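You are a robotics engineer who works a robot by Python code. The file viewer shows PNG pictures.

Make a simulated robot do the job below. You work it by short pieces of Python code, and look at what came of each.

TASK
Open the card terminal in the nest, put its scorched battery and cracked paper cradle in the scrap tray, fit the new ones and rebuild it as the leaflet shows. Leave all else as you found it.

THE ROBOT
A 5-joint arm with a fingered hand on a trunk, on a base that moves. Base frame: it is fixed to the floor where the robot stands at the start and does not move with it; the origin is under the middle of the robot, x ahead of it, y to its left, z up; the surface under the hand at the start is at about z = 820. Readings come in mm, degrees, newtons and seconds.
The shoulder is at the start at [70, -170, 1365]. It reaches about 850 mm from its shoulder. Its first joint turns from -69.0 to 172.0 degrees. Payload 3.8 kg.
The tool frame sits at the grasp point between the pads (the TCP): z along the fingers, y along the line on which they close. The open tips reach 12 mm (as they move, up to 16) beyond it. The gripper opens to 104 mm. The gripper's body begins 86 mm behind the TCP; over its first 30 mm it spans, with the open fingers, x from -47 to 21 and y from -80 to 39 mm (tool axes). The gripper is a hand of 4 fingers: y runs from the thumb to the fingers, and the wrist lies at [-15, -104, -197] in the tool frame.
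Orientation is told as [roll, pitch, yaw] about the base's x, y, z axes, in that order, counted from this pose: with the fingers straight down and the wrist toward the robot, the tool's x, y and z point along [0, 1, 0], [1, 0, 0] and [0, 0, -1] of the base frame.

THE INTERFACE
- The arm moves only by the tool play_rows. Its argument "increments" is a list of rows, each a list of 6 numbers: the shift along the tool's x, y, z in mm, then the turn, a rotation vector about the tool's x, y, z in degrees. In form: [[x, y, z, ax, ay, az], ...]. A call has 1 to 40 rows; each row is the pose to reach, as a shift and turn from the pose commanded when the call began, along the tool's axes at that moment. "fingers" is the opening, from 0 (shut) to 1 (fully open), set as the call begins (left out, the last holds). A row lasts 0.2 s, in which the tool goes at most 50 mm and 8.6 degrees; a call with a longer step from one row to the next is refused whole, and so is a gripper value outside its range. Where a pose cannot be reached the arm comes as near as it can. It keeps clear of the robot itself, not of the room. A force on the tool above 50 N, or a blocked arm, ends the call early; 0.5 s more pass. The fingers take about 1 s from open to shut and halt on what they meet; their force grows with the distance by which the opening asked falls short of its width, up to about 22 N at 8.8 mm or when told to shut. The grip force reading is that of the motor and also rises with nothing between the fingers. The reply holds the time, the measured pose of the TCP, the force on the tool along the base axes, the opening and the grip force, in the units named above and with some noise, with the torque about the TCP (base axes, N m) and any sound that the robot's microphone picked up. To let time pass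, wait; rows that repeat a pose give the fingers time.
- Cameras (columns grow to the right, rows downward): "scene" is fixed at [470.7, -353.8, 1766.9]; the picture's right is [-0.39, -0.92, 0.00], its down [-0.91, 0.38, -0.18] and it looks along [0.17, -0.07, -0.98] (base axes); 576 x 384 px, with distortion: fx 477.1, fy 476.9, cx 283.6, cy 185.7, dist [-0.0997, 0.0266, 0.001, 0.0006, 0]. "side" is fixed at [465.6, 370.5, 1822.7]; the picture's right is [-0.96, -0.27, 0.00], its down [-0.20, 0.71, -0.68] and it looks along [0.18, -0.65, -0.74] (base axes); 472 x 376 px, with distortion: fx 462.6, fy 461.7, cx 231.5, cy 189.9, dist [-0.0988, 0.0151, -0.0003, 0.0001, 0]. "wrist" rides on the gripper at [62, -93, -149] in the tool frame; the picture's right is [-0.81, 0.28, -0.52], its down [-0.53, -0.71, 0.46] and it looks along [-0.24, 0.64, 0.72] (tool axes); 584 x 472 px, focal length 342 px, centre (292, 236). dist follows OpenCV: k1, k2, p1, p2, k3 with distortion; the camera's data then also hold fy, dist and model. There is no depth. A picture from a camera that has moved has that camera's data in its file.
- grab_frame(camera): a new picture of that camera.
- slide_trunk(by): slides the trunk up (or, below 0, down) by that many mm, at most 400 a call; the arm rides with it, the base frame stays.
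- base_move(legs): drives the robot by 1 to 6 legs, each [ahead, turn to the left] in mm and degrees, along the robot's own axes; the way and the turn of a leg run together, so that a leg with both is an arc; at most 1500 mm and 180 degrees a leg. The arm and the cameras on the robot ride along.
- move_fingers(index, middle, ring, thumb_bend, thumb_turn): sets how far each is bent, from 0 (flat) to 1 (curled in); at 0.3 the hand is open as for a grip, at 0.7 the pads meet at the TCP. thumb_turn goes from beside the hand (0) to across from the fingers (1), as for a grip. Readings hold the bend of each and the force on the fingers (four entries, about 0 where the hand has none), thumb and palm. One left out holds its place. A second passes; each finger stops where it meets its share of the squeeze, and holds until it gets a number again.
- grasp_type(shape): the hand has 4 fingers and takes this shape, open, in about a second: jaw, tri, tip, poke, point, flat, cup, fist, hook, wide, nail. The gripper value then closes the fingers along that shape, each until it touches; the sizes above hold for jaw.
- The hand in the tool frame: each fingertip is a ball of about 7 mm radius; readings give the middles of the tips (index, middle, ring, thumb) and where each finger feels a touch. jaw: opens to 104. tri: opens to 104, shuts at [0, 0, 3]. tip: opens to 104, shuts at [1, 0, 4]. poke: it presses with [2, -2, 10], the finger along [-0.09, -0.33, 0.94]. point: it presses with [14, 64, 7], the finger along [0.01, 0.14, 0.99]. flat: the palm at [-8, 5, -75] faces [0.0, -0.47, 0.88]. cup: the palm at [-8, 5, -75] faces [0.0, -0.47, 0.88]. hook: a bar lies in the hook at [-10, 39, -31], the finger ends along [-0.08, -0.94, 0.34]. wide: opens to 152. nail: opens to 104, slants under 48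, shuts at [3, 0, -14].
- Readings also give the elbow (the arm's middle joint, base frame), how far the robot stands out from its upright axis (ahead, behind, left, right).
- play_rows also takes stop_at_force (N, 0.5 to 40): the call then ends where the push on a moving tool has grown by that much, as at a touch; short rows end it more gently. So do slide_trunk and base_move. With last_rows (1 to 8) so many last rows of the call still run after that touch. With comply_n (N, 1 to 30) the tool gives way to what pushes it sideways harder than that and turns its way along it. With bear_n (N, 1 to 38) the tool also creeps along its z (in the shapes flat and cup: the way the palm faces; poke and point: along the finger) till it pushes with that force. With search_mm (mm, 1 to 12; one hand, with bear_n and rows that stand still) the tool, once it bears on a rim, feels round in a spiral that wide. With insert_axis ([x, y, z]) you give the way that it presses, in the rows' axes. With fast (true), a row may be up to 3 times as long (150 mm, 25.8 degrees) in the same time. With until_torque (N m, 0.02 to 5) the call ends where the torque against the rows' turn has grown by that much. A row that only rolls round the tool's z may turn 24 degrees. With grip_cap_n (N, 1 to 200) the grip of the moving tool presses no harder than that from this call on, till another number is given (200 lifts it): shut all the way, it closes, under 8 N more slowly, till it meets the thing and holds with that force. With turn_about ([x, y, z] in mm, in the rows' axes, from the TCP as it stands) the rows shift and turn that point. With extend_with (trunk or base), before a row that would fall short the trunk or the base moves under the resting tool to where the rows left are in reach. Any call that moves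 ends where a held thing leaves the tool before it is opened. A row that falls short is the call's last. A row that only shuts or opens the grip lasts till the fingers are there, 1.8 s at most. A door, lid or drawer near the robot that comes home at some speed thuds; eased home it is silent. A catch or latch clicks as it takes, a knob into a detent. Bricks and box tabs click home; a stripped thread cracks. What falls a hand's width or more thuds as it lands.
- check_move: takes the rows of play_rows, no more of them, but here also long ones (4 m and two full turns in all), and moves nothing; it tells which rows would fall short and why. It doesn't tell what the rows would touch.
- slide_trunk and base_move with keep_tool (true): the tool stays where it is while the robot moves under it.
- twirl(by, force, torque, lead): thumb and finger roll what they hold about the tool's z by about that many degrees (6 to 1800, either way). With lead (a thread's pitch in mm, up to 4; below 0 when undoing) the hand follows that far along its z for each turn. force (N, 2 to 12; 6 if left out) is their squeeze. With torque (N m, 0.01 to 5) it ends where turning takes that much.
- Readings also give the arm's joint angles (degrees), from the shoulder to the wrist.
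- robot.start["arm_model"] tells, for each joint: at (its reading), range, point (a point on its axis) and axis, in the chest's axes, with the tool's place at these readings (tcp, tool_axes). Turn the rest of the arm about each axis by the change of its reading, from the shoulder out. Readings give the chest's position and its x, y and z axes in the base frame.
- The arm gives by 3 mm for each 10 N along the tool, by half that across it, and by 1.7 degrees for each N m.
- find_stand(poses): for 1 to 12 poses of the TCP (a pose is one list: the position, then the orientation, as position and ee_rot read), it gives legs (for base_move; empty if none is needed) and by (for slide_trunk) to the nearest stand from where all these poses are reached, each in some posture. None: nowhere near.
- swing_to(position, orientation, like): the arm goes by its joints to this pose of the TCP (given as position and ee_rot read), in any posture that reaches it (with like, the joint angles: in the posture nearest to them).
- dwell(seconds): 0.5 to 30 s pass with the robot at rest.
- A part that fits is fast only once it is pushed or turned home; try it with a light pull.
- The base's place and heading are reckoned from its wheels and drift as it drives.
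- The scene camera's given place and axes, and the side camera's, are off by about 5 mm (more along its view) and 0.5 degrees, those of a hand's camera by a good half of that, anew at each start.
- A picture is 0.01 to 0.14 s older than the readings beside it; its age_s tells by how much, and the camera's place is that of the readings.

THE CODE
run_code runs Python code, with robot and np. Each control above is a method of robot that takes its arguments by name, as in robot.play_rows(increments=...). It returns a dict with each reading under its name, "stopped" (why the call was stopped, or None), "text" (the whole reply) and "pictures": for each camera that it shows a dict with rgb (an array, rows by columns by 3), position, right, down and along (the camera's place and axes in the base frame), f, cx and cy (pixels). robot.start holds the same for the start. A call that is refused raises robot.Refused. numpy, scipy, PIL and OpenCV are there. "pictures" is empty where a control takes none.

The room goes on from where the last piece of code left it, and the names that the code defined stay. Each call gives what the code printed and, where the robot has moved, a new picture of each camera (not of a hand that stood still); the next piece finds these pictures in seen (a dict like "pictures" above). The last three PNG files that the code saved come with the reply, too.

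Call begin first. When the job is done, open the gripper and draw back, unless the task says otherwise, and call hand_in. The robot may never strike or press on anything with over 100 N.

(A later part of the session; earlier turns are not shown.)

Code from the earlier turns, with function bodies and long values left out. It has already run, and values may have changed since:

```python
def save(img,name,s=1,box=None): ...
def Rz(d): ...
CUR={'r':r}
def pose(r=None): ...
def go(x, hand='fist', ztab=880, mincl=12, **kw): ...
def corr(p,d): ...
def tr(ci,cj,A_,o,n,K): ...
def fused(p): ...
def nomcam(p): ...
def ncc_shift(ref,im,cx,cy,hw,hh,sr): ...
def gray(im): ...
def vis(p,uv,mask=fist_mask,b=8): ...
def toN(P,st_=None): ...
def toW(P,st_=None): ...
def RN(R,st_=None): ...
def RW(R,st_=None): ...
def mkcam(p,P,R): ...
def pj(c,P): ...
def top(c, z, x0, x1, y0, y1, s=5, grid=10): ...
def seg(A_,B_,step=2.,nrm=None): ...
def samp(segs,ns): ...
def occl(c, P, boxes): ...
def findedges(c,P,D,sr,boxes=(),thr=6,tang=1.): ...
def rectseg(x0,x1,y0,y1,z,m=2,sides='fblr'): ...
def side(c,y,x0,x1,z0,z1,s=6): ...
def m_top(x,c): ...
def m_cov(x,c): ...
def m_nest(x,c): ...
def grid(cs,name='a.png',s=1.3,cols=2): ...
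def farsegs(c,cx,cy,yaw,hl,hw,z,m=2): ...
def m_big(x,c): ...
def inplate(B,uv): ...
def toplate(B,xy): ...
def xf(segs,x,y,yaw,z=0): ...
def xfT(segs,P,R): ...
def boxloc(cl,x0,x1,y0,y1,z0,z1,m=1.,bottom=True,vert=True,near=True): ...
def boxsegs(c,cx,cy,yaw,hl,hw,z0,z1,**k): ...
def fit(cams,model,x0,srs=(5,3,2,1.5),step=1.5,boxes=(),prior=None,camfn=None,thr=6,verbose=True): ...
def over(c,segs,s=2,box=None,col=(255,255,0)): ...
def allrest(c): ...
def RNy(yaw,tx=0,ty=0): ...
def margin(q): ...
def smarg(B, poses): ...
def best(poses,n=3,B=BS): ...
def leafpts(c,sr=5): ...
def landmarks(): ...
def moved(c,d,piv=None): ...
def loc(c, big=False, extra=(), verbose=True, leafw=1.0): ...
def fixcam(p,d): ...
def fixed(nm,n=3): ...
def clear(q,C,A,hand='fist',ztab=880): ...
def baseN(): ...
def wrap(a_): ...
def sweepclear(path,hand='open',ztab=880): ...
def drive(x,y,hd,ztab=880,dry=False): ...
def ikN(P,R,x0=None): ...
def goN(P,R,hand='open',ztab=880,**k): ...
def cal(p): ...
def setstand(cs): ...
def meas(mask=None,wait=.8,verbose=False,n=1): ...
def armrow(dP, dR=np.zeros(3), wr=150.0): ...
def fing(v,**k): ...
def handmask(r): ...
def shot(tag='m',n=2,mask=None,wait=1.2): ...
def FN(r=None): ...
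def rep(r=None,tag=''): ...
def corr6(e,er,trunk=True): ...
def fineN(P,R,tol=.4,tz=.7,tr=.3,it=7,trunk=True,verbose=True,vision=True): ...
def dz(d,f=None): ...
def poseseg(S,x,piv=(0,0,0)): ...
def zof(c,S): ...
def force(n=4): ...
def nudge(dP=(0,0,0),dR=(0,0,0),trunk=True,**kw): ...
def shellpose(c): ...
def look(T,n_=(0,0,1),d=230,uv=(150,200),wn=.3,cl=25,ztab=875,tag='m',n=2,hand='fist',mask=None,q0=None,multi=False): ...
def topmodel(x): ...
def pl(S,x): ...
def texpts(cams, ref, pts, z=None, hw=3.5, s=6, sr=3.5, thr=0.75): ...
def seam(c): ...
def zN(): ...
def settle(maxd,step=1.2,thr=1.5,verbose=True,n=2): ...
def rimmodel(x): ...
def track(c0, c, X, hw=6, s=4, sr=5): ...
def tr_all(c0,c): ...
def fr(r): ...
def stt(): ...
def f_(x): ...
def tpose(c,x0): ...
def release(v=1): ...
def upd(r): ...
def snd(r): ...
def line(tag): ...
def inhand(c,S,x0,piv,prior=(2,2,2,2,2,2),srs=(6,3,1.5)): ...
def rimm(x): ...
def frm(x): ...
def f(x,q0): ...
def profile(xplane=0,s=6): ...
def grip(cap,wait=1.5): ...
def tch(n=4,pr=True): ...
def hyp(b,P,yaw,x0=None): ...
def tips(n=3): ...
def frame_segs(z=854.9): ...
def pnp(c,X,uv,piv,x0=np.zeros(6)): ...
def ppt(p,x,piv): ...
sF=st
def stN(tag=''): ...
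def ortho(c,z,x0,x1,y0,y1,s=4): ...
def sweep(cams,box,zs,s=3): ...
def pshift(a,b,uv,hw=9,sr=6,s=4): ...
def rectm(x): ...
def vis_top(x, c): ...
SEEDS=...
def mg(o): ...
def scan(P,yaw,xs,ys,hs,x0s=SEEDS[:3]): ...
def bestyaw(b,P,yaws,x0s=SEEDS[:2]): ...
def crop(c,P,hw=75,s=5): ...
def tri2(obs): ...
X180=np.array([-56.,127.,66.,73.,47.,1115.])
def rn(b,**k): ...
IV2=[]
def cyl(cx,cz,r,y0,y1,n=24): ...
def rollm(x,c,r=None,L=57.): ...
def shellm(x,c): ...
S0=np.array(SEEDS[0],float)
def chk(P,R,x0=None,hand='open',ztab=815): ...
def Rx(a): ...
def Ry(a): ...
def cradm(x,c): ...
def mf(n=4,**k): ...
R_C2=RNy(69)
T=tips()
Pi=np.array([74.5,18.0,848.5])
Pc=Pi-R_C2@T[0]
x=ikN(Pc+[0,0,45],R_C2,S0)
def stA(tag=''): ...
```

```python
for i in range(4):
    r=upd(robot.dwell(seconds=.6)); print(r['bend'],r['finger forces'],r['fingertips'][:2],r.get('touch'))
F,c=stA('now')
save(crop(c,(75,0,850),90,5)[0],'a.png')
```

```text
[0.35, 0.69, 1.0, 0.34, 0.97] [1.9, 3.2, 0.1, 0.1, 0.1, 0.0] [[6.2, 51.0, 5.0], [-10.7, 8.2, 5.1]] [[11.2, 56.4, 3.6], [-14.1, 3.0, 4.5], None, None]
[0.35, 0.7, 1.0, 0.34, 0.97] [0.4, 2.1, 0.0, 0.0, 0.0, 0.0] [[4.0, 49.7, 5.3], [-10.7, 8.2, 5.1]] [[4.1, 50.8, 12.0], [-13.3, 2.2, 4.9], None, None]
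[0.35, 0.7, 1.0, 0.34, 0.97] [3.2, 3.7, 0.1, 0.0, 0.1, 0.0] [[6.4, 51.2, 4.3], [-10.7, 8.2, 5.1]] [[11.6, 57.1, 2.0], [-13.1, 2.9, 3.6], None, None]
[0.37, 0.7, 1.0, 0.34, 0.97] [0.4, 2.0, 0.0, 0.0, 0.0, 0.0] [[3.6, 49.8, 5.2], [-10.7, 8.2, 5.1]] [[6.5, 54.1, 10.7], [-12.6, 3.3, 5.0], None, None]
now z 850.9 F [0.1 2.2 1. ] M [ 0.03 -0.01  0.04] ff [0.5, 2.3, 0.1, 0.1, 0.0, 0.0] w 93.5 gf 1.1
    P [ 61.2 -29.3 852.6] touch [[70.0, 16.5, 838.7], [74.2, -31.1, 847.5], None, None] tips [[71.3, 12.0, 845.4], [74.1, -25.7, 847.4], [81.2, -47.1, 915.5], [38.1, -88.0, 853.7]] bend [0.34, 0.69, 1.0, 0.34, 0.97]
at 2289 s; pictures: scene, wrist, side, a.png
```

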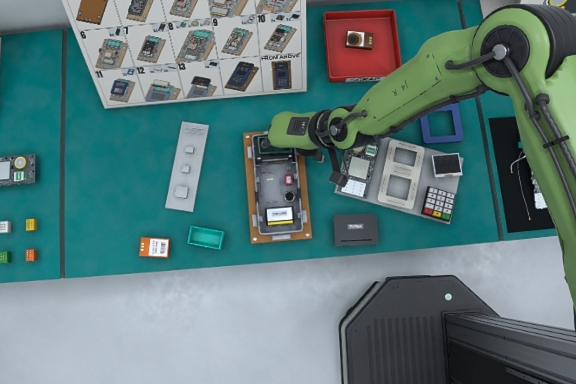

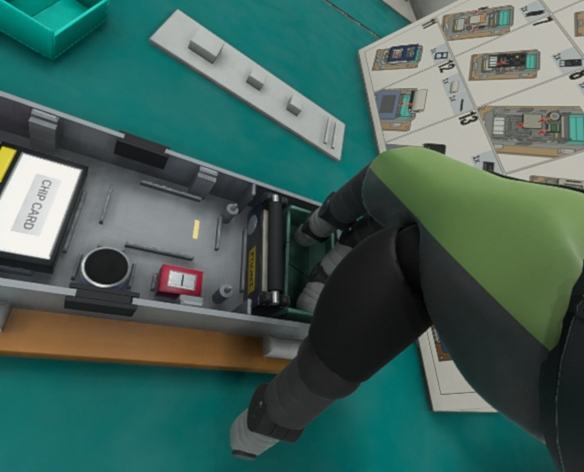

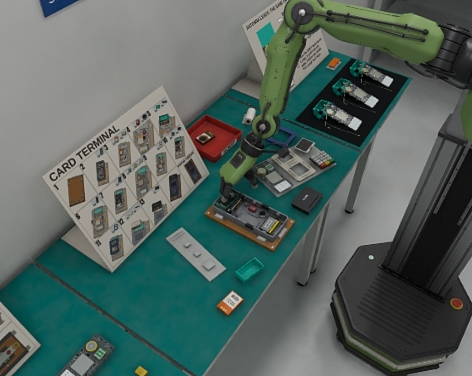

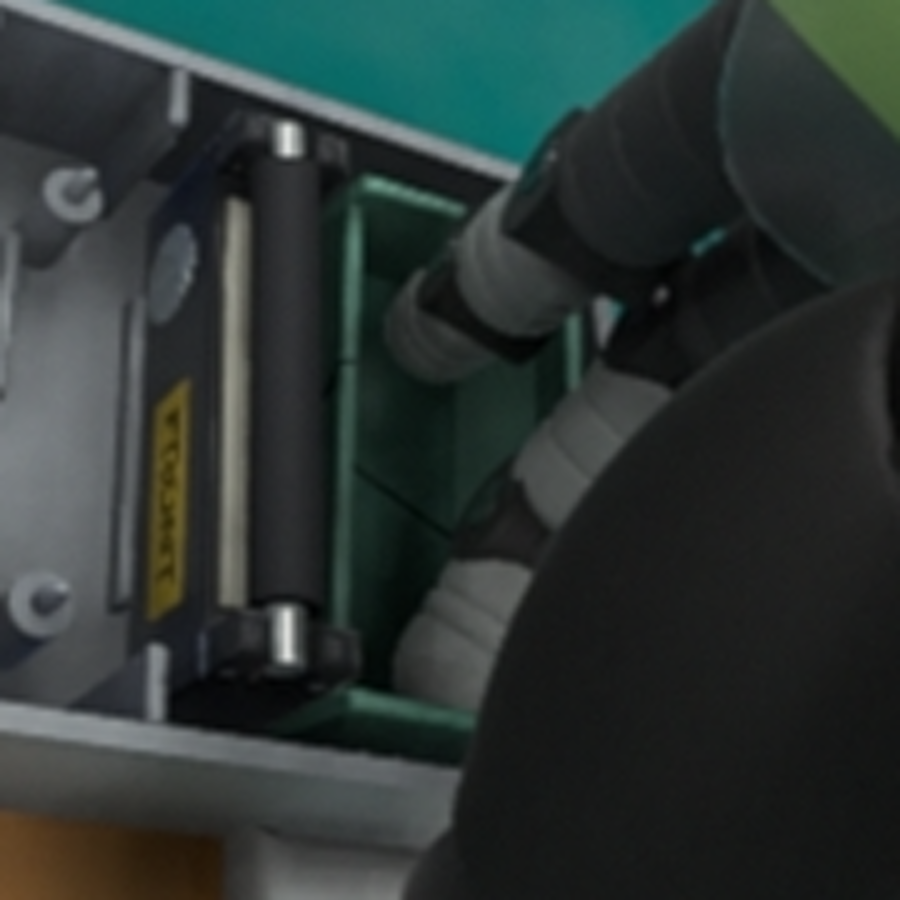

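```python
r=mf(index=0.18,n=1)
for i in range(6):
    r=upd(robot.dwell(seconds=.5)); print(r['bend'],r['finger forces'],r['fingertips'][:2],r.get('touch'),np.round(FN(),1))
```

```text
[0.34, 0.69, 1.0, 0.34, 0.97] [0.5, 1.8, 0.0, 0.1, 0.0, 0.0] [[4.0, 52.4, 5.0], [-10.7, 8.2, 5.1]] [[5.2, 53.1, 8.8], [-12.8, 2.7, 5.0], None, None] [-0.2  2.7  1. ]
[0.34, 0.69, 1.0, 0.34, 0.97] [3.4, 3.8, 0.0, 0.0, 0.0, 0.0] [[4.0, 52.4, 5.0], [-10.7, 8.2, 5.1]] [[7.8, 58.9, 1.0], [-13.1, 3.5, 4.9], None, None] [ 0.1 -0.2  0.6]
[0.34, 0.69, 1.0, 0.34, 0.97] [3.2, 3.3, 0.0, 0.1, 0.0, 0.0] [[6.3, 52.9, 4.9], [-10.7, 8.2, 5.1]] [[9.8, 57.0, 2.2], [-13.7, 3.0, 5.1], None, None] [0.1 1.  0. ]
[0.34, 0.69, 1.0, 0.34, 0.97] [3.3, 3.3, 0.0, 0.1, 0.1, 0.0] [[1.6, 53.2, 3.7], [-10.7, 8.2, 5.1]] [[6.7, 59.0, 1.0], [-12.8, 3.7, 5.5], None, None] [-0.5  0.8 -0.2]
[0.34, 0.68, 1.0, 0.34, 0.97] [3.9, 3.8, 0.0, 0.0, 0.1, 0.0] [[5.1, 52.2, 5.3], [-12.2, 9.2, 5.5]] [[9.9, 59.1, 0.9], [-13.7, 3.0, 5.0], None, None] [ 0.2  0.5 -0.1]
[0.34, 0.68, 1.0, 0.34, 0.97] [3.5, 3.5, 0.0, 0.0, 0.0, 0.0] [[3.8, 53.1, 4.6], [-12.2, 9.2, 5.5]] [[8.9, 59.0, 1.4], [-13.3, 3.0, 4.8], None, None] [0.1 0.1 1.2]
at 2294 s; pictures: scene, wrist, side
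```

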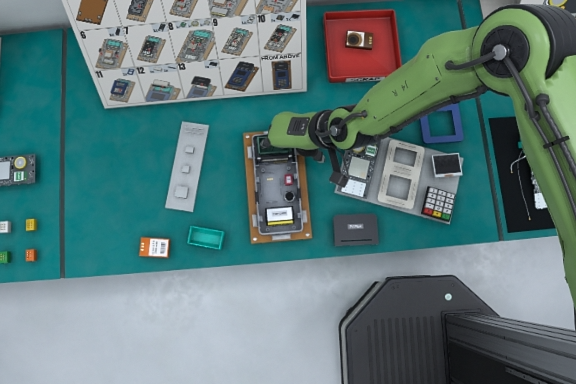

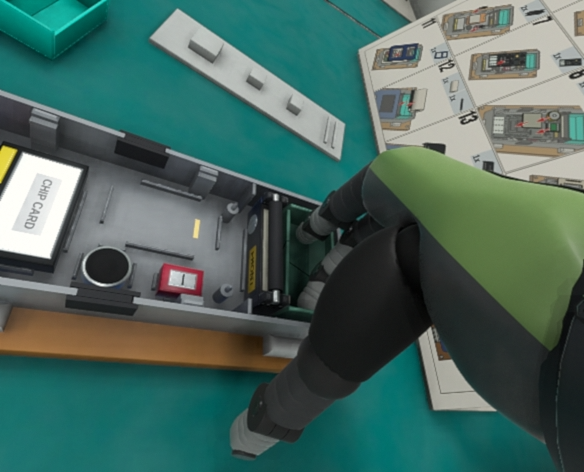

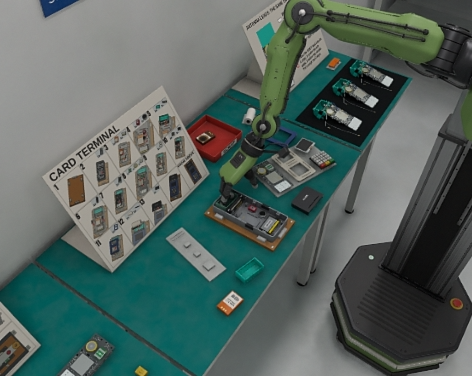

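```python
F,cc1=stA('g')
for d in (2,2,3,4):
    dz(d); F=sF('up'); print(CUR['r']['bend'],CUR['r'].get('touch'))
    if F[2]<-1.2 or CUR['r']['finger forces'][1]<0.5: break
F,cc2=stA('up')
grid([crop(cc1,(75,0,850),110,4)[0],crop(cc2,(75,0,850),110,4)[0]],'a.png',1)
```

```text
g z 852.5 F [-0.5  0.   0.6] M [-0.02 -0.02  0.  ] ff [3.4, 3.2, 0.0, 0.0, 0.0, 0.0] w 101.7 gf 2.7
    P [ 60.9 -29.8 852.6] touch [[74.0, 29.5, 850.0], [76.1, -30.5, 847.2], None, None] tips [[76.7, 20.8, 847.9], [75.8, -24.7, 847.1], [80.8, -47.5, 915.6], [37.8, -88.4, 853.8]] bend [0.35, 0.67, 1.0, 0.34, 0.97]
up z 853.5 F [-0.  -0.2  0. ] M [-0.01 -0.01 -0.02] ff [3.6, 3.7, 0.0, 0.0, 0.1, 0.0] w 102.6 gf 3.4
[0.35, 0.65, 1.0, 0.34, 0.97] [[9.9, 61.5, -0.1], [-13.6, 7.2, 6.1], None, None]
up z 855.4 F [-0.2 -0.  -0.2] M [-0.   -0.01 -0.  ] ff [2.7, 2.8, 0.0, 0.0, 0.1, 0.0] w 102.4 gf 2.6
[0.35, 0.66, 1.0, 0.34, 0.97] [[8.4, 60.0, -2.6], [-14.4, 7.7, 5.6], None, None]
up z 859.6 F [0.  0.3 0. ] M [-0.   -0.01  0.01] ff [2.5, 2.8, 0.0, 0.0, 0.1, 0.1] w 101.9 gf 2.7
[0.35, 0.67, 1.0, 0.34, 0.97] [[5.9, 60.1, -5.7], [-13.2, 5.4, 5.0], None, None]
up z 863.2 F [ 0.  0. -1.] M [-0.01 -0.03  0.02] ff [2.4, 2.5, 0.0, 0.0, 0.0, 0.0] w 101.7 gf 2.8
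[0.36, 0.65, 1.0, 0.34, 0.97] [[9.5, 59.9, -5.8], [-14.4, 6.9, 5.3], None, None]
up z 863.2 F [ 0.5 -0.   0.4] M [ 0.01  0.01 -0.01] ff [3.1, 3.3, 0.1, 0.0, 0.0, 0.0] w 103.0 gf 3.2
    P [ 61.5 -29.3 863.1] touch [[77.6, 30.8, 868.5], [77.1, -28.9, 856.0], None, None] tips [[77.3, 21.9, 860.3], [77.2, -22.1, 856.6], [81.4, -47.2, 925.9], [38.4, -88.0, 864.0]] bend [0.35, 0.65, 1.0, 0.34, 0.97]
at 2308 s; pictures: scene, wrist, side, a.png
```

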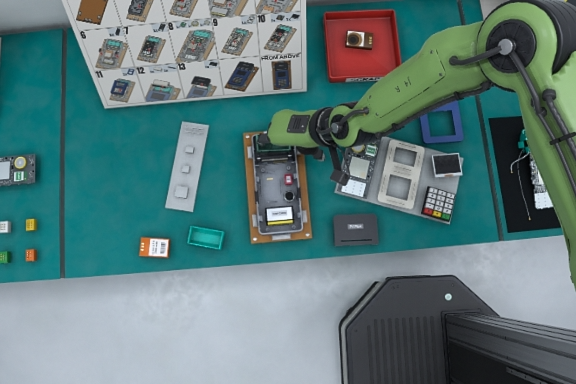

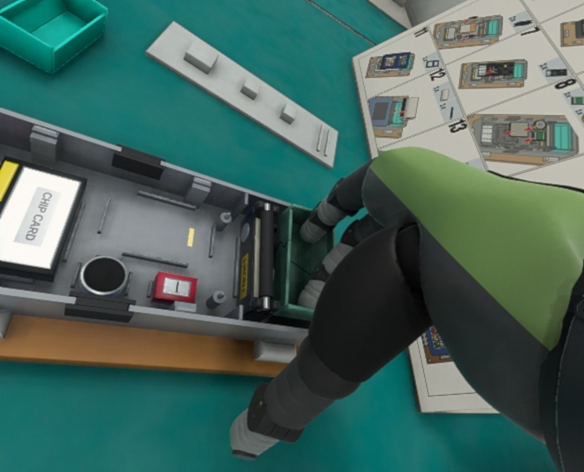

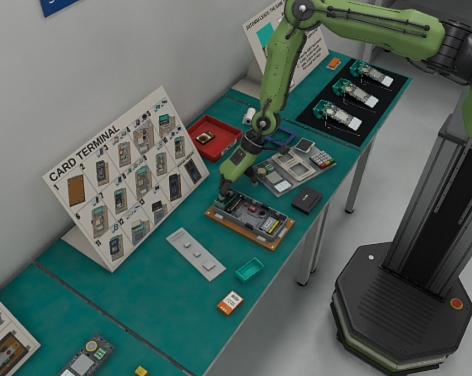

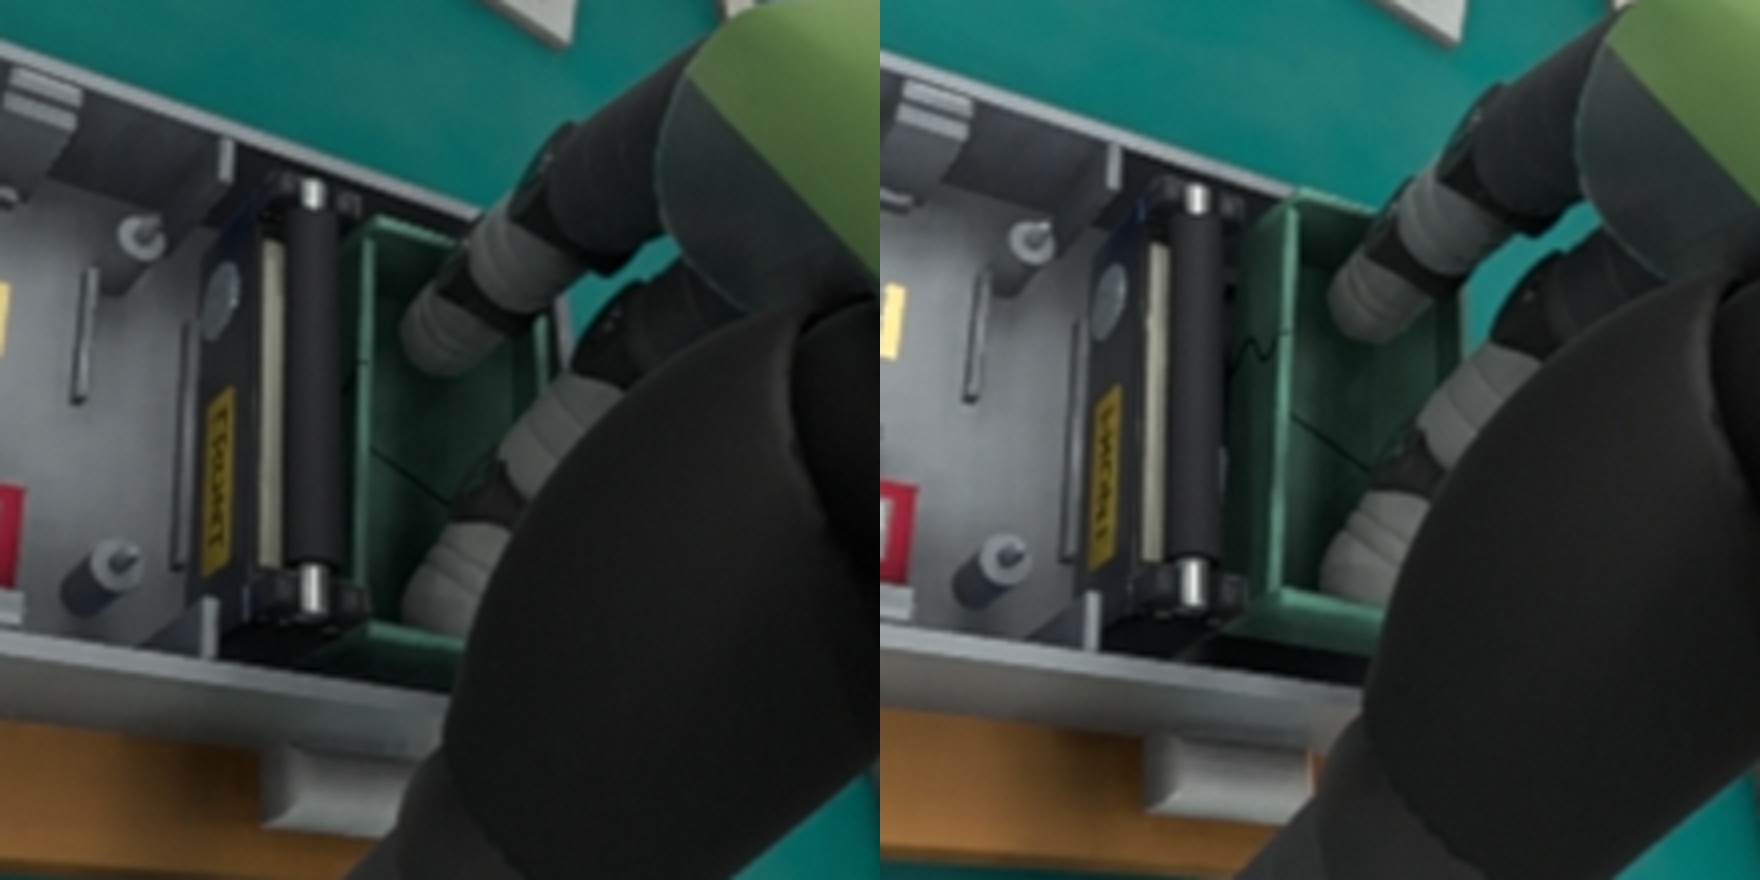

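```python
for d in (6,12):
    dz(d); F=sF('up'); print(CUR['r']['bend'],CUR['r'].get('touch'))
    if F[2]<-1.2 or CUR['r']['finger forces'][1]<0.5: break
for i in range(6):
    r=upd(robot.dwell(seconds=.7)); print(r['bend'],r['finger forces'],r['fingertips'][:2],r.get('touch'))
Pt=np.array([240,-200,0])+(Pc-[76,0,0])*[1,1,0]
for z in (930,845): print(chk((Pt[0],Pt[1],z),R_C2,S0))
```

```text
up z 869.2 F [-0.2 -0.   0.3] M [-0.    0.02 -0.01] ff [2.7, 2.7, 0.1, 0.0, 0.1, 0.0] w 101.3 gf 1.9
[0.36, 0.66, 1.0, 0.34, 0.97] [[9.7, 59.0, 0.6], [-13.0, 5.2, 6.5], None, None]
up z 881.4 F [ 0.2 -0.5 -0.2] M [ 0.01 -0.01  0.  ] ff [3.7, 3.7, 0.1, 0.0, 0.0, 0.1] w 101.8 gf 3.7
[0.35, 0.66, 1.0, 0.34, 0.97] [[10.0, 59.9, -2.6], [-14.0, 6.8, 5.8], None, None]
[0.35, 0.66, 1.0, 0.34, 0.97] [3.0, 3.0, 0.0, 0.0, 0.0, 0.0] [[3.2, 53.7, 1.7], [-11.0, 10.8, 4.8]] [[6.8, 61.0, 0.2], [-13.1, 6.2, 6.4], None, None]
[0.36, 0.66, 1.0, 0.34, 0.97] [1.5, 1.6, 0.0, 0.0, 0.1, 0.0] [[4.9, 52.0, 1.6], [-11.0, 10.8, 4.8]] [[8.9, 58.7, -3.8], [-14.7, 4.5, 5.4], None, None]
[0.37, 0.67, 1.0, 0.34, 0.97] [3.1, 3.1, 0.0, 0.0, 0.0, 0.0] [[5.7, 50.9, 2.7], [-12.1, 9.1, 4.8]] [[10.5, 57.2, -1.1], [-13.8, 5.0, 5.8], None, None]
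[0.36, 0.67, 1.0, 0.34, 0.97] [3.6, 3.6, 0.0, 0.0, 0.0, 0.0] [[3.3, 53.4, 2.2], [-12.0, 10.1, 5.3]] [[7.2, 60.6, -0.3], [-13.5, 4.9, 5.6], None, None]
[0.35, 0.66, 1.0, 0.34, 0.97] [3.4, 3.4, 0.1, 0.0, 0.1, 0.0] [[6.1, 52.8, 2.8], [-11.7, 10.3, 5.1]] [[10.1, 60.0, 0.7], [-13.9, 5.8, 6.1], None, None]
[0.36, 0.67, 1.0, 0.34, 0.97] [2.2, 2.4, 0.1, 0.0, 0.1, 0.0] [[5.4, 52.1, 1.6], [-12.0, 11.0, 5.3]] [[8.6, 59.5, -5.0], [-14.0, 4.5, 5.1], None, None]
([-51.2, 73.5, 57.1, 21.5, 88.0, 1415.4], 7.6, [82.9, 'leaf'])
([-51.2, 73.5, 57.1, 21.5, 88.0, 1330.4], 14.8, [17.0, 'table'])
at 2316 s; pictures: scene, wrist, side
```

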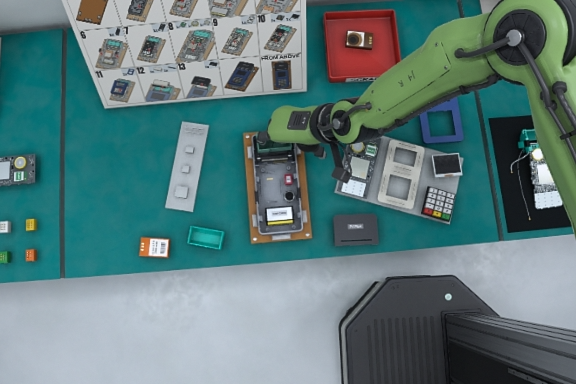

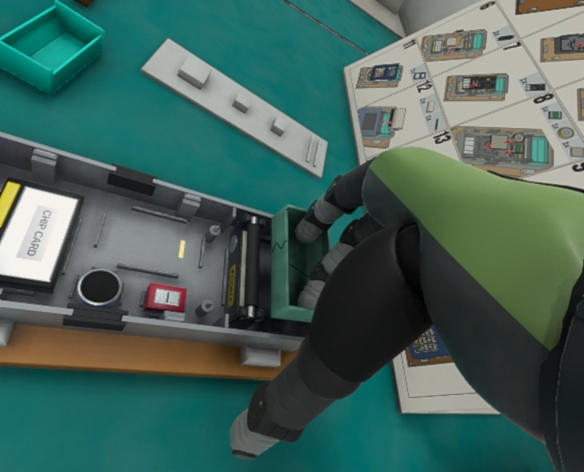

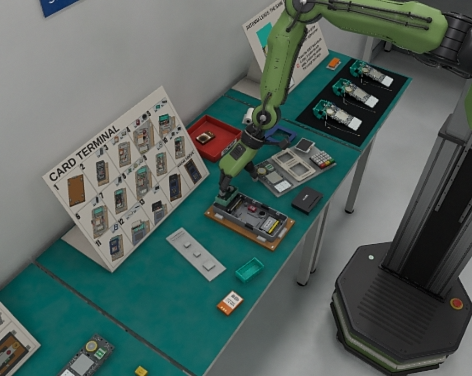

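```python
off=np.array([61.3-76,-29.3,0])
print(chk(np.array([236,-220,843])+off,R_C2,S0))
dz(18)
for P_ in [(100,-130,900),(236,-220,900)]:
    x=ikN(np.array(P_)+off,R_C2,S0); r=go(x,hand='open',ztab=850,mm=20,deg=4); print(r['stopped'],r['finger forces'],np.round(toN(pose()[0]),1))
    if r['finger forces'][1]<0.3: break
c=shot(n=1,wait=.5)
save(top(c,855,180,370,-320,-110,4,20),'a.png')
```

```text
([-50.7, 71.4, 56.2, 22.2, 85.9, 1338.3], 15.3, [15.0, 'table'])
None [3.7, 3.6, 0.0, 0.1, 0.1, 0.0] [  84.5 -159.2  900.3]
None [3.8, 3.8, 0.0, 0.0, 0.0, 0.0] [ 222.1 -251.3  901.6]
at 2327 s; pictures: scene, wrist, side, a.png
```

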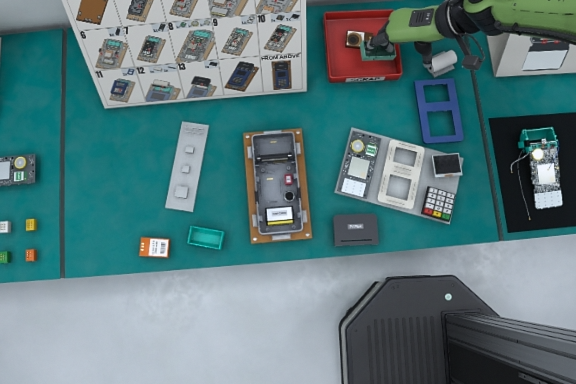

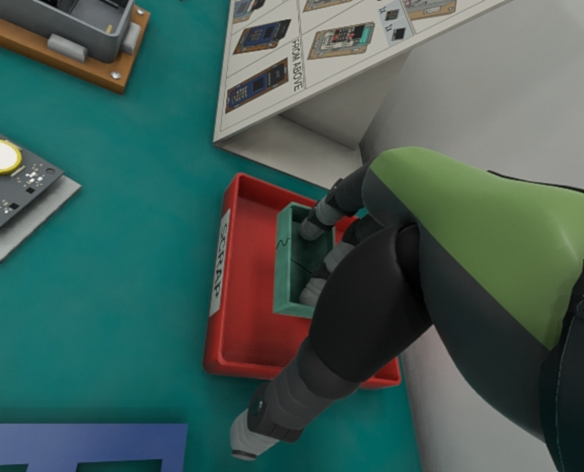

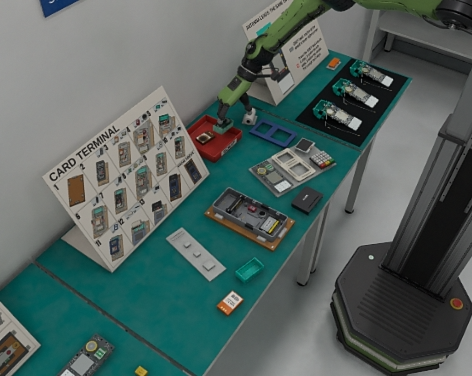

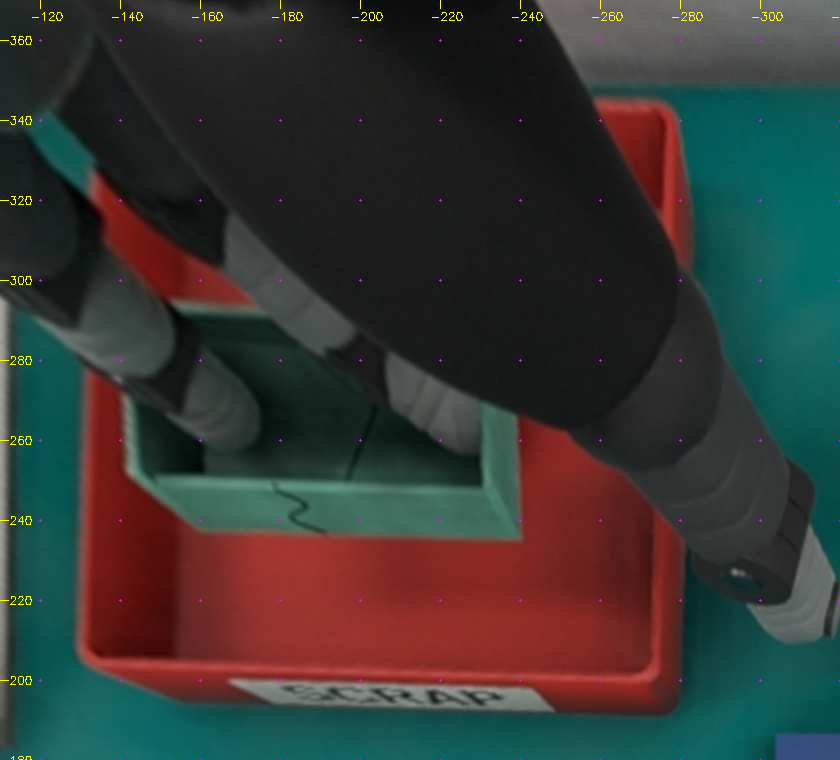

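```python
dz(-35); F=sF('dn')
r=dz(-14,f=2); F=sF('dn')
F=settle(13,1.5,0.9)
print(CUR['r']['finger forces'],CUR['r'].get('touch'))
```

```text
dn z 866.7 F [-0.5 -0.3 -0.7] M [-0.02 -0.02 -0.01] ff [2.1, 2.2, 0.1, 0.0, 0.0, 0.0] w 103.2 gf 2.6
dn z 850.9 F [ 0.4 -0.2  0.4] M [-0.01 -0.01  0.02] ff [1.9, 2.1, 0.0, 0.0, 0.0, 0.0] w 100.5 gf 1.9
settle 851.2:-0.7 849.4:-0.4 847.0:0.3 847.3:-0.2 844.6:0.1 843.0:1.6 F [-0.85 -0.14  1.6  -0.02  0.    0.  ]
[3.5, 3.2, 0.0, 0.0, 0.1, 0.1] [[9.1, 58.6, 0.9], [-14.1, 5.1, 5.8], None, None]
at 2340 s; pictures: scene, wrist, side
```

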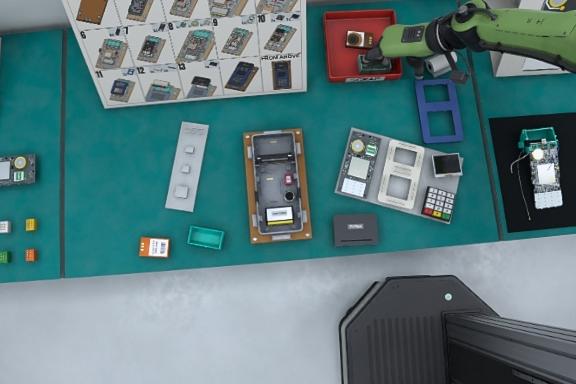

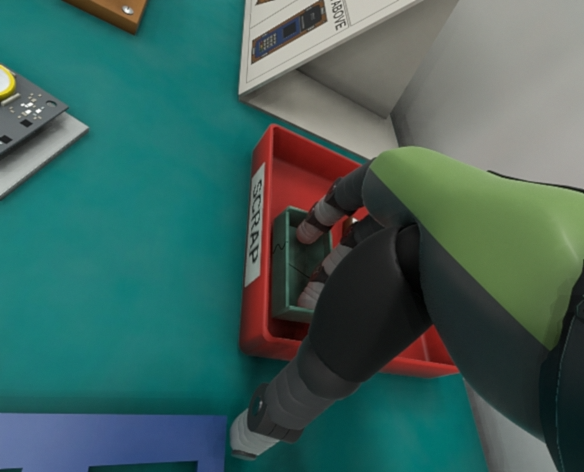

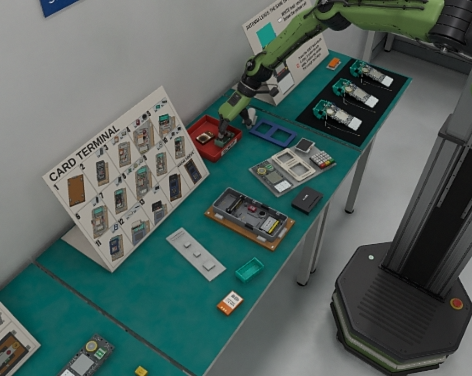

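```python
dz(1.2)
r=mf(index=0.42,middle=0.60,n=3); print(r['bend'],r['finger forces'],r['fingertips'])
dz(10); F=sF('up'); dz(20); F=sF('up'); dz(50)
r=upd(robot.play_rows(increments=[[0,0,0,0,0,0]],grip_cap_n=200))
upd(robot.grasp_type(shape='fist'))
x2=ikN((100,-150,960),RNy(80),S0); r=go(x2,hand='fist')
IV4=[]
for T,n_,d in [((72,0,835),(-0.2,0.3,1),150),((72,0,835),(0,-0.4,1),160),((0,5,835),(0,0.3,1),160)]:
    try:
        c=look(T,n_,d,uv=(150,200),ztab=872,wn=.6); c=loc(c); IV4.append(c)
    except Exception as e: print('fail',T,n_,e)
print([np.round(c['position']) for c in IV4])
grid([crop(c,(72,0,840),110,4)[0] for c in IV4],'a.png',1)
```

```text
[0.42, 0.6, 1.0, 0.34, 0.97] [0.0, 0.1, 0.0, 0.0, 0.0, 0.0] [[6.6, 44.1, 3.9], [-11.2, 19.7, 4.2], [-25.3, -10.5, -62.6], [0.2, -63.1, 0.1]]
up z 855.5 F [ 0.4 -0.3  0.4] M [-0.01  0.02 -0.  ] ff [0.1, 0.1, 0.1, 0.1, 0.1, 0.0] w 92.5 gf 0.1
up z 874.7 F [0.3 0.1 0.2] M [-0.02 -0.03  0.02] ff [0.1, 0.0, 0.0, 0.0, 0.1, 0.0] w 92.5 gf 0.0
look [ -58.13  112.91   93.15  -27.82   78.47 1273.73] [-14.24 -10.72  12.69  24.14  43.06   9.5 ] [22.9, 'table']
loc [ 0.43  0.37  0.27 -0.02 -0.01  0.01] edges 119 mad 0.10 leaf 21 mad 0.08 sd [0.25 0.1  0.13]
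look [ -51.57  111.74   90.27  -10.13   53.7  1248.87] [-8.49 -3.81 25.02 12.12  6.9   6.32] [22.6, 'table']
loc [ 1.32  0.11 -0.18 -0.01  0.04  0.01] edges 145 mad 0.18 leaf 43 mad 0.11 sd [0.21 0.23 0.18]
look [ -54.19  122.65   93.99   -6.06   68.32 1244.37] [-11.1   12.99  21.58  16.02  43.41   4.96] [23.7, 'table']
loc [ 0.44 -0.06  0.05  0.    0.02 -0.03] edges 159 mad 0.15 leaf 43 mad 0.07 sd [0.19 0.15 0.18]
[array([ 13., -92., 990.]), array([ 42., -95., 999.]), array([ -16.,  -65., 1015.])]
at 2370 s; pictures: scene, wrist, side, a.png
```

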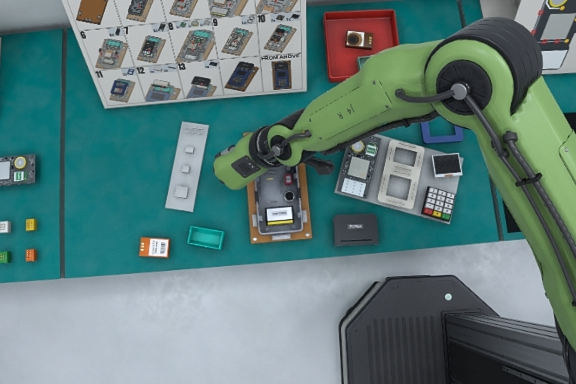

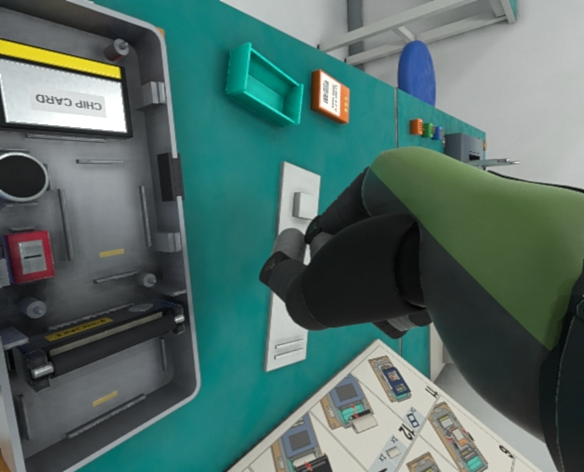

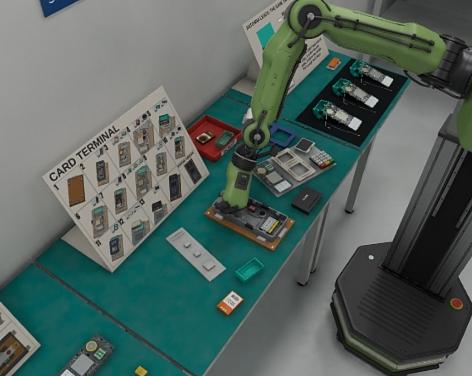

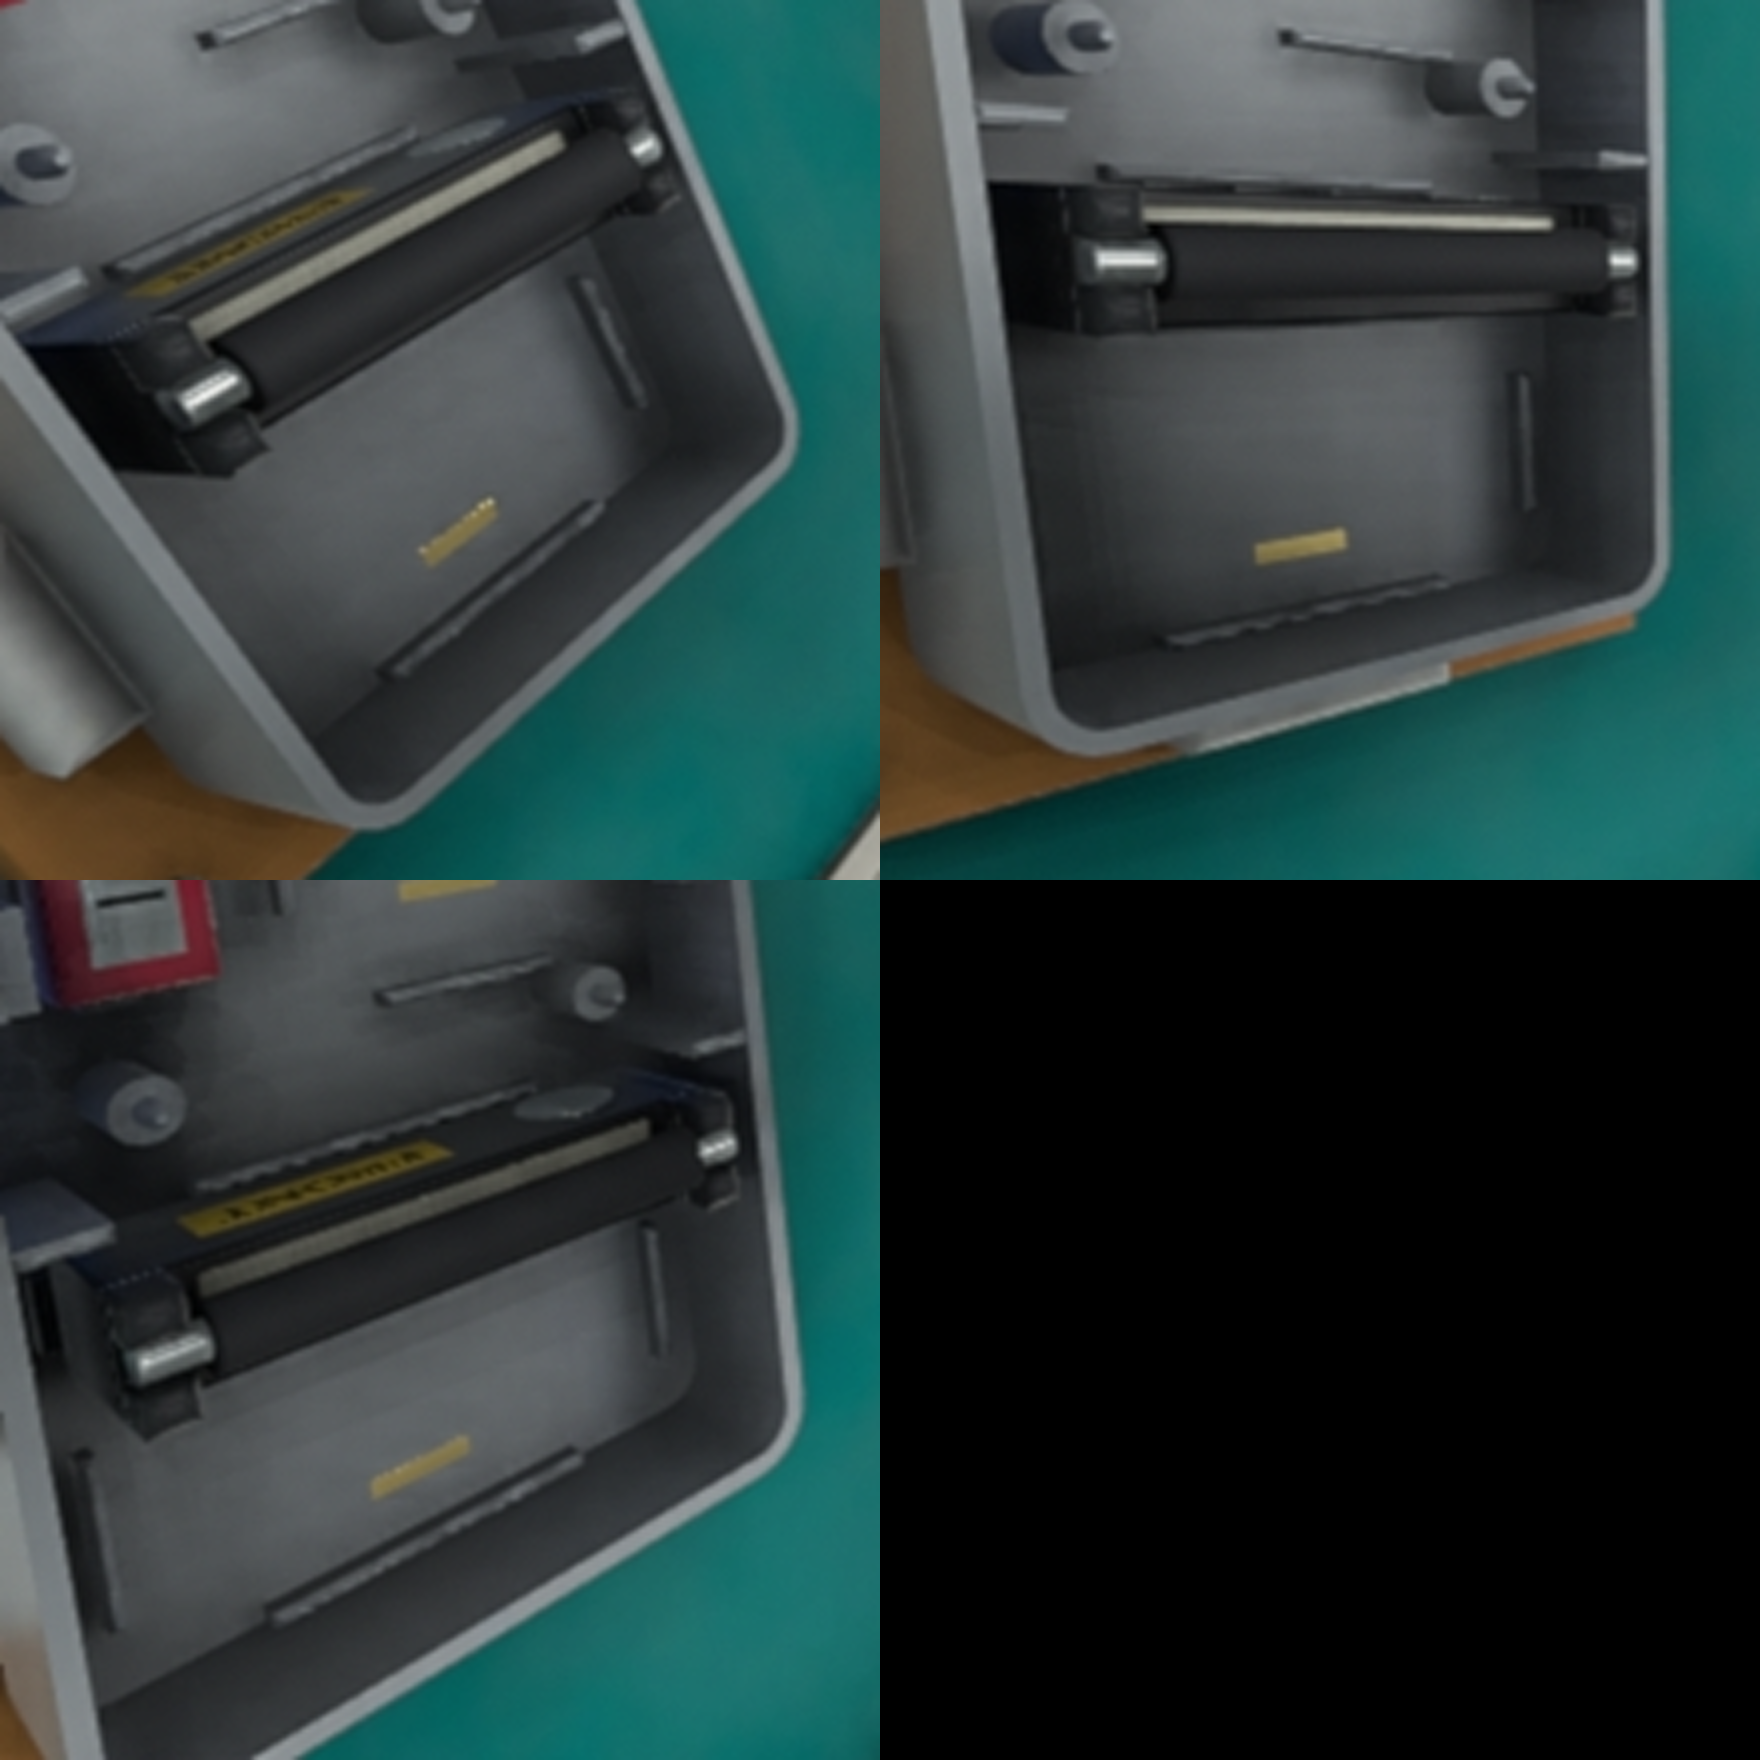

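```python
save(np.hstack([top(IV4[2],835.8,50,102,-42,42,10,10),top(IV4[1],835.8,50,102,-42,42,10,10)]),'a.png')
save(np.hstack([top(IV4[2],835.8,-50,45,-20,45,10,10),top(IV4[2],833.3,-50,45,-20,45,10,10)]),'b.png')
def shellm(x,c):
    S=rectseg(-98.1,98.1,-42.1,42.1,855.8,m=10)+rectseg(-95.4,95.4,-39.4,39.4,855.8,m=10)
    Rr=Rz(x[2]); return [(Rr@np.array(a)+[x[0],x[1],0],Rr@np.array(b)+[x[0],x[1],0]) for a,b in S]
for c in IV4+IV2[:2]: fit([c],shellm,[0,0,0],srs=(3,2,1.5))
```

```text
fit [-0.52 -0.12  0.07] n 273 mad 0.11 inl 1.00 sd [0.04 0.05 0.05]
fit [ 0.16 -0.17  0.22] n 322 mad 0.14 inl 0.99 sd [0.04 0.04 0.04]
fit [-0.44 -0.25  0.1 ] n 360 mad 0.11 inl 1.00 sd [0.04 0.02 0.02]
fit [-0.21 -0.42  0.03] n 286 mad 0.12 inl 0.99 sd [0.05 0.06 0.06]
fit [-0.34 -0.51 -0.02] n 473 mad 0.13 inl 1.00 sd [0.07 0.02 0.02]
at 2370 s; pictures: a.png, b.png
```

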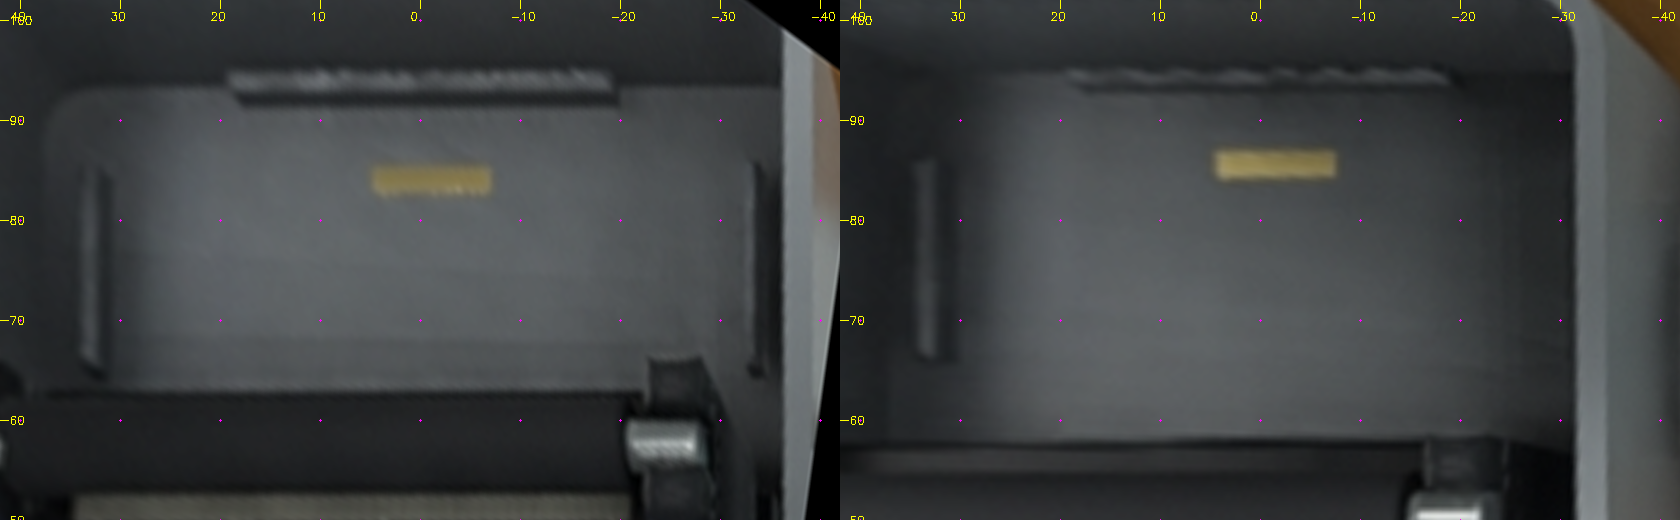

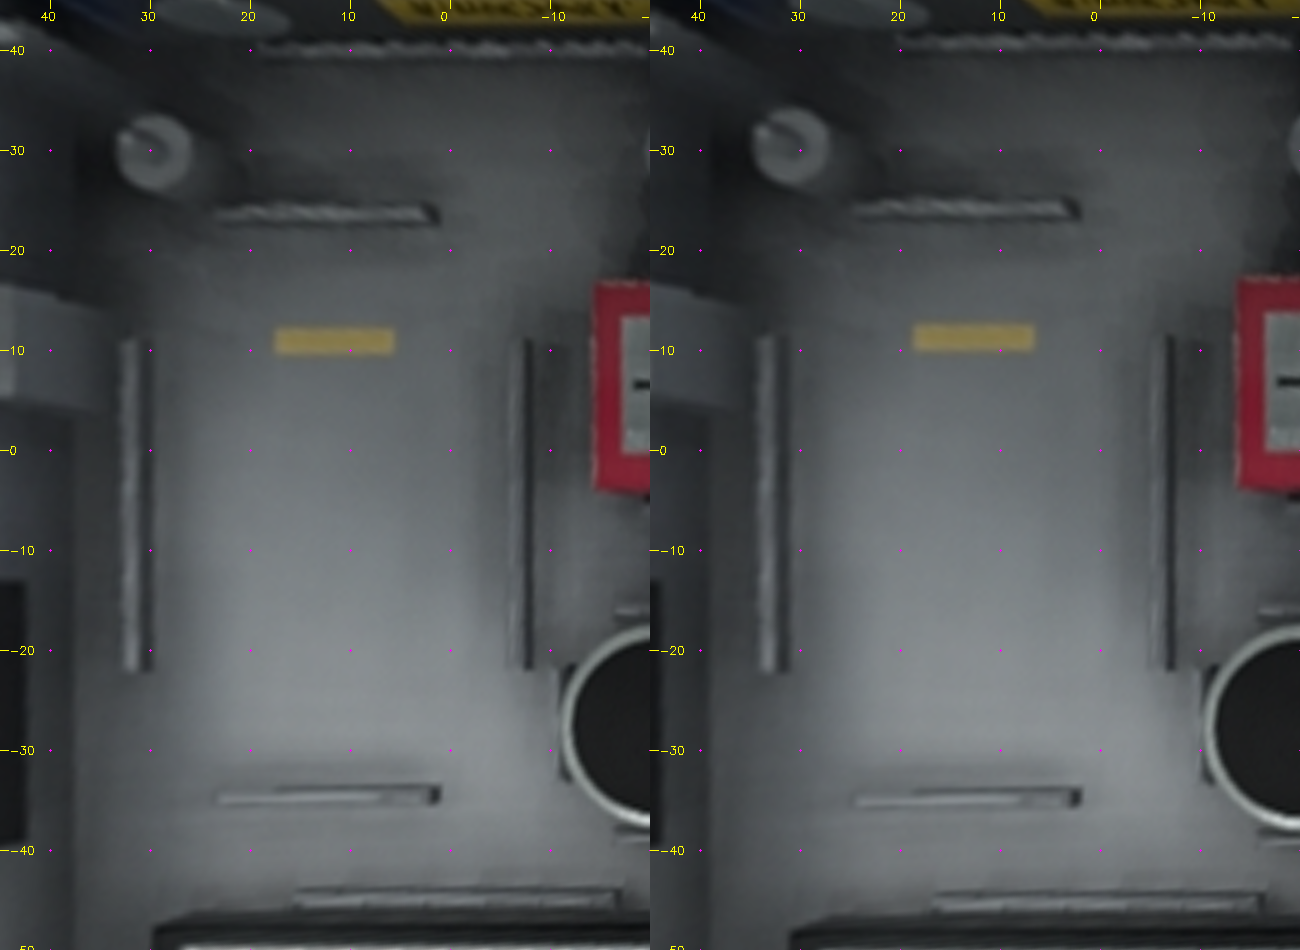

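```python
b=baseN(); print(b)
print(len(SEEDS),SEEDS,X180)
def rng(b,P,yaws=range(-180,180,10)):
    out=[]
    for y in yaws:
        best_=None
        for x0 in list(SEEDS)+[X180]:
            o=hyp(b,P,y,np.array(x0,float))
            if o is not None and (best_ is None or mg(o)>best_): best_=mg(o)
        if best_ is not None and best_>0: out.append((y,round(float(best_))))
    return out
for P in [(-103,248,832),(-93,145,845),(-100,80,832),(-110,-70,832)]:
    print(P,rng(b,P,range(0,230,10)))
```

```text
[-469.94 -419.44   87.36]
7 [array([ -50.,  110.,   95.,   10.,   90., 1230.]), [-45, 60, 80, 20, 30, 1300], [-30, 60, 60, 50, 0, 1200], [-55, 135, 85, 25, 20, 1200], [-20, 20, 90, 20, 0, 1300], [-50, 30, 110, -20, 20, 1400], [-40, 100, 40, 70, 60, 1100]] [ -56.  127.   66.   73.   47. 1115.]
(-103, 248, 832) []
(-93, 145, 845) [(90, 4), (100, 6), (110, 2)]
(-100, 80, 832) [(40, 4), (50, 20), (80, 7), (90, 13), (100, 16), (110, 14), (120, 11), (130, 8), (140, 3)]
(-110, -70, 832) [(40, 16), (50, 20), (60, 10), (70, 7), (80, 12), (90, 13), (100, 13), (110, 13), (120, 12), (130, 11), (140, 11), (150, 9), (160, 8), (170, 7), (180, 5), (190, 2)]
at 2370 s; pictures: none, as the robot has not moved
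```

```python
import time
def bm(b,P,y,seeds=(0,1,3,4)):
    best_=-9
    for k in seeds:
        o=hyp(b,P,y,np.array(SEEDS[k],float))
        if o is not None:
            best_=max(best_,mg(o))
            if best_>6: break
    return best_
TG=[((-103,248,832),83),((-5,13,850),0),((-93,145,845),75),((76,0,865),90)]
t0=time.time(); R_=[]
for bx in (-470,-540):
  for by in (-100,0,100,200,300):
    for hd in (10,25,40,55,70):
        b=np.array([bx,by,hd],float); m=[bm(b,P,y) for P,y in TG]; R_.append((min(m),min(m[:2]),b,m))
    if time.time()-t0>200: break
R_.sort(key=lambda t:-t[0])
for r_ in R_[:6]: print(r_[2],np.round(r_[3]))
R_.sort(key=lambda t:-t[1])
print()
for r_ in R_[:6]: print(r_[2],np.round(r_[3]))
print(time.time()-t0)
```

```text
[-540.  300.   25.] [16.  9.  9. 12.]
[-540.    0.   70.] [14. 11. 12.  8.]
[-540.  200.   40.] [13. 11.  8.  7.]
[-470.  300.   25.] [ 5. 15.  4.  6.]
[-540.  300.   40.] [7. 6. 4. 5.]
[-470. -100.   10.] [-9 -9 -9 -9]

[-540.  200.   40.] [13. 11.  8.  7.]
[-540.    0.   70.] [14. 11. 12.  8.]
[-540.  300.   25.] [16.  9.  9. 12.]
[-540.  300.   40.] [7. 6. 4. 5.]
[-470.  300.   25.] [ 5. 15.  4.  6.]
[-470. -100.   10.] [-9 -9 -9 -9]
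4.0182788372039795
at 2370 s; pictures: none, as the robot has not moved
```

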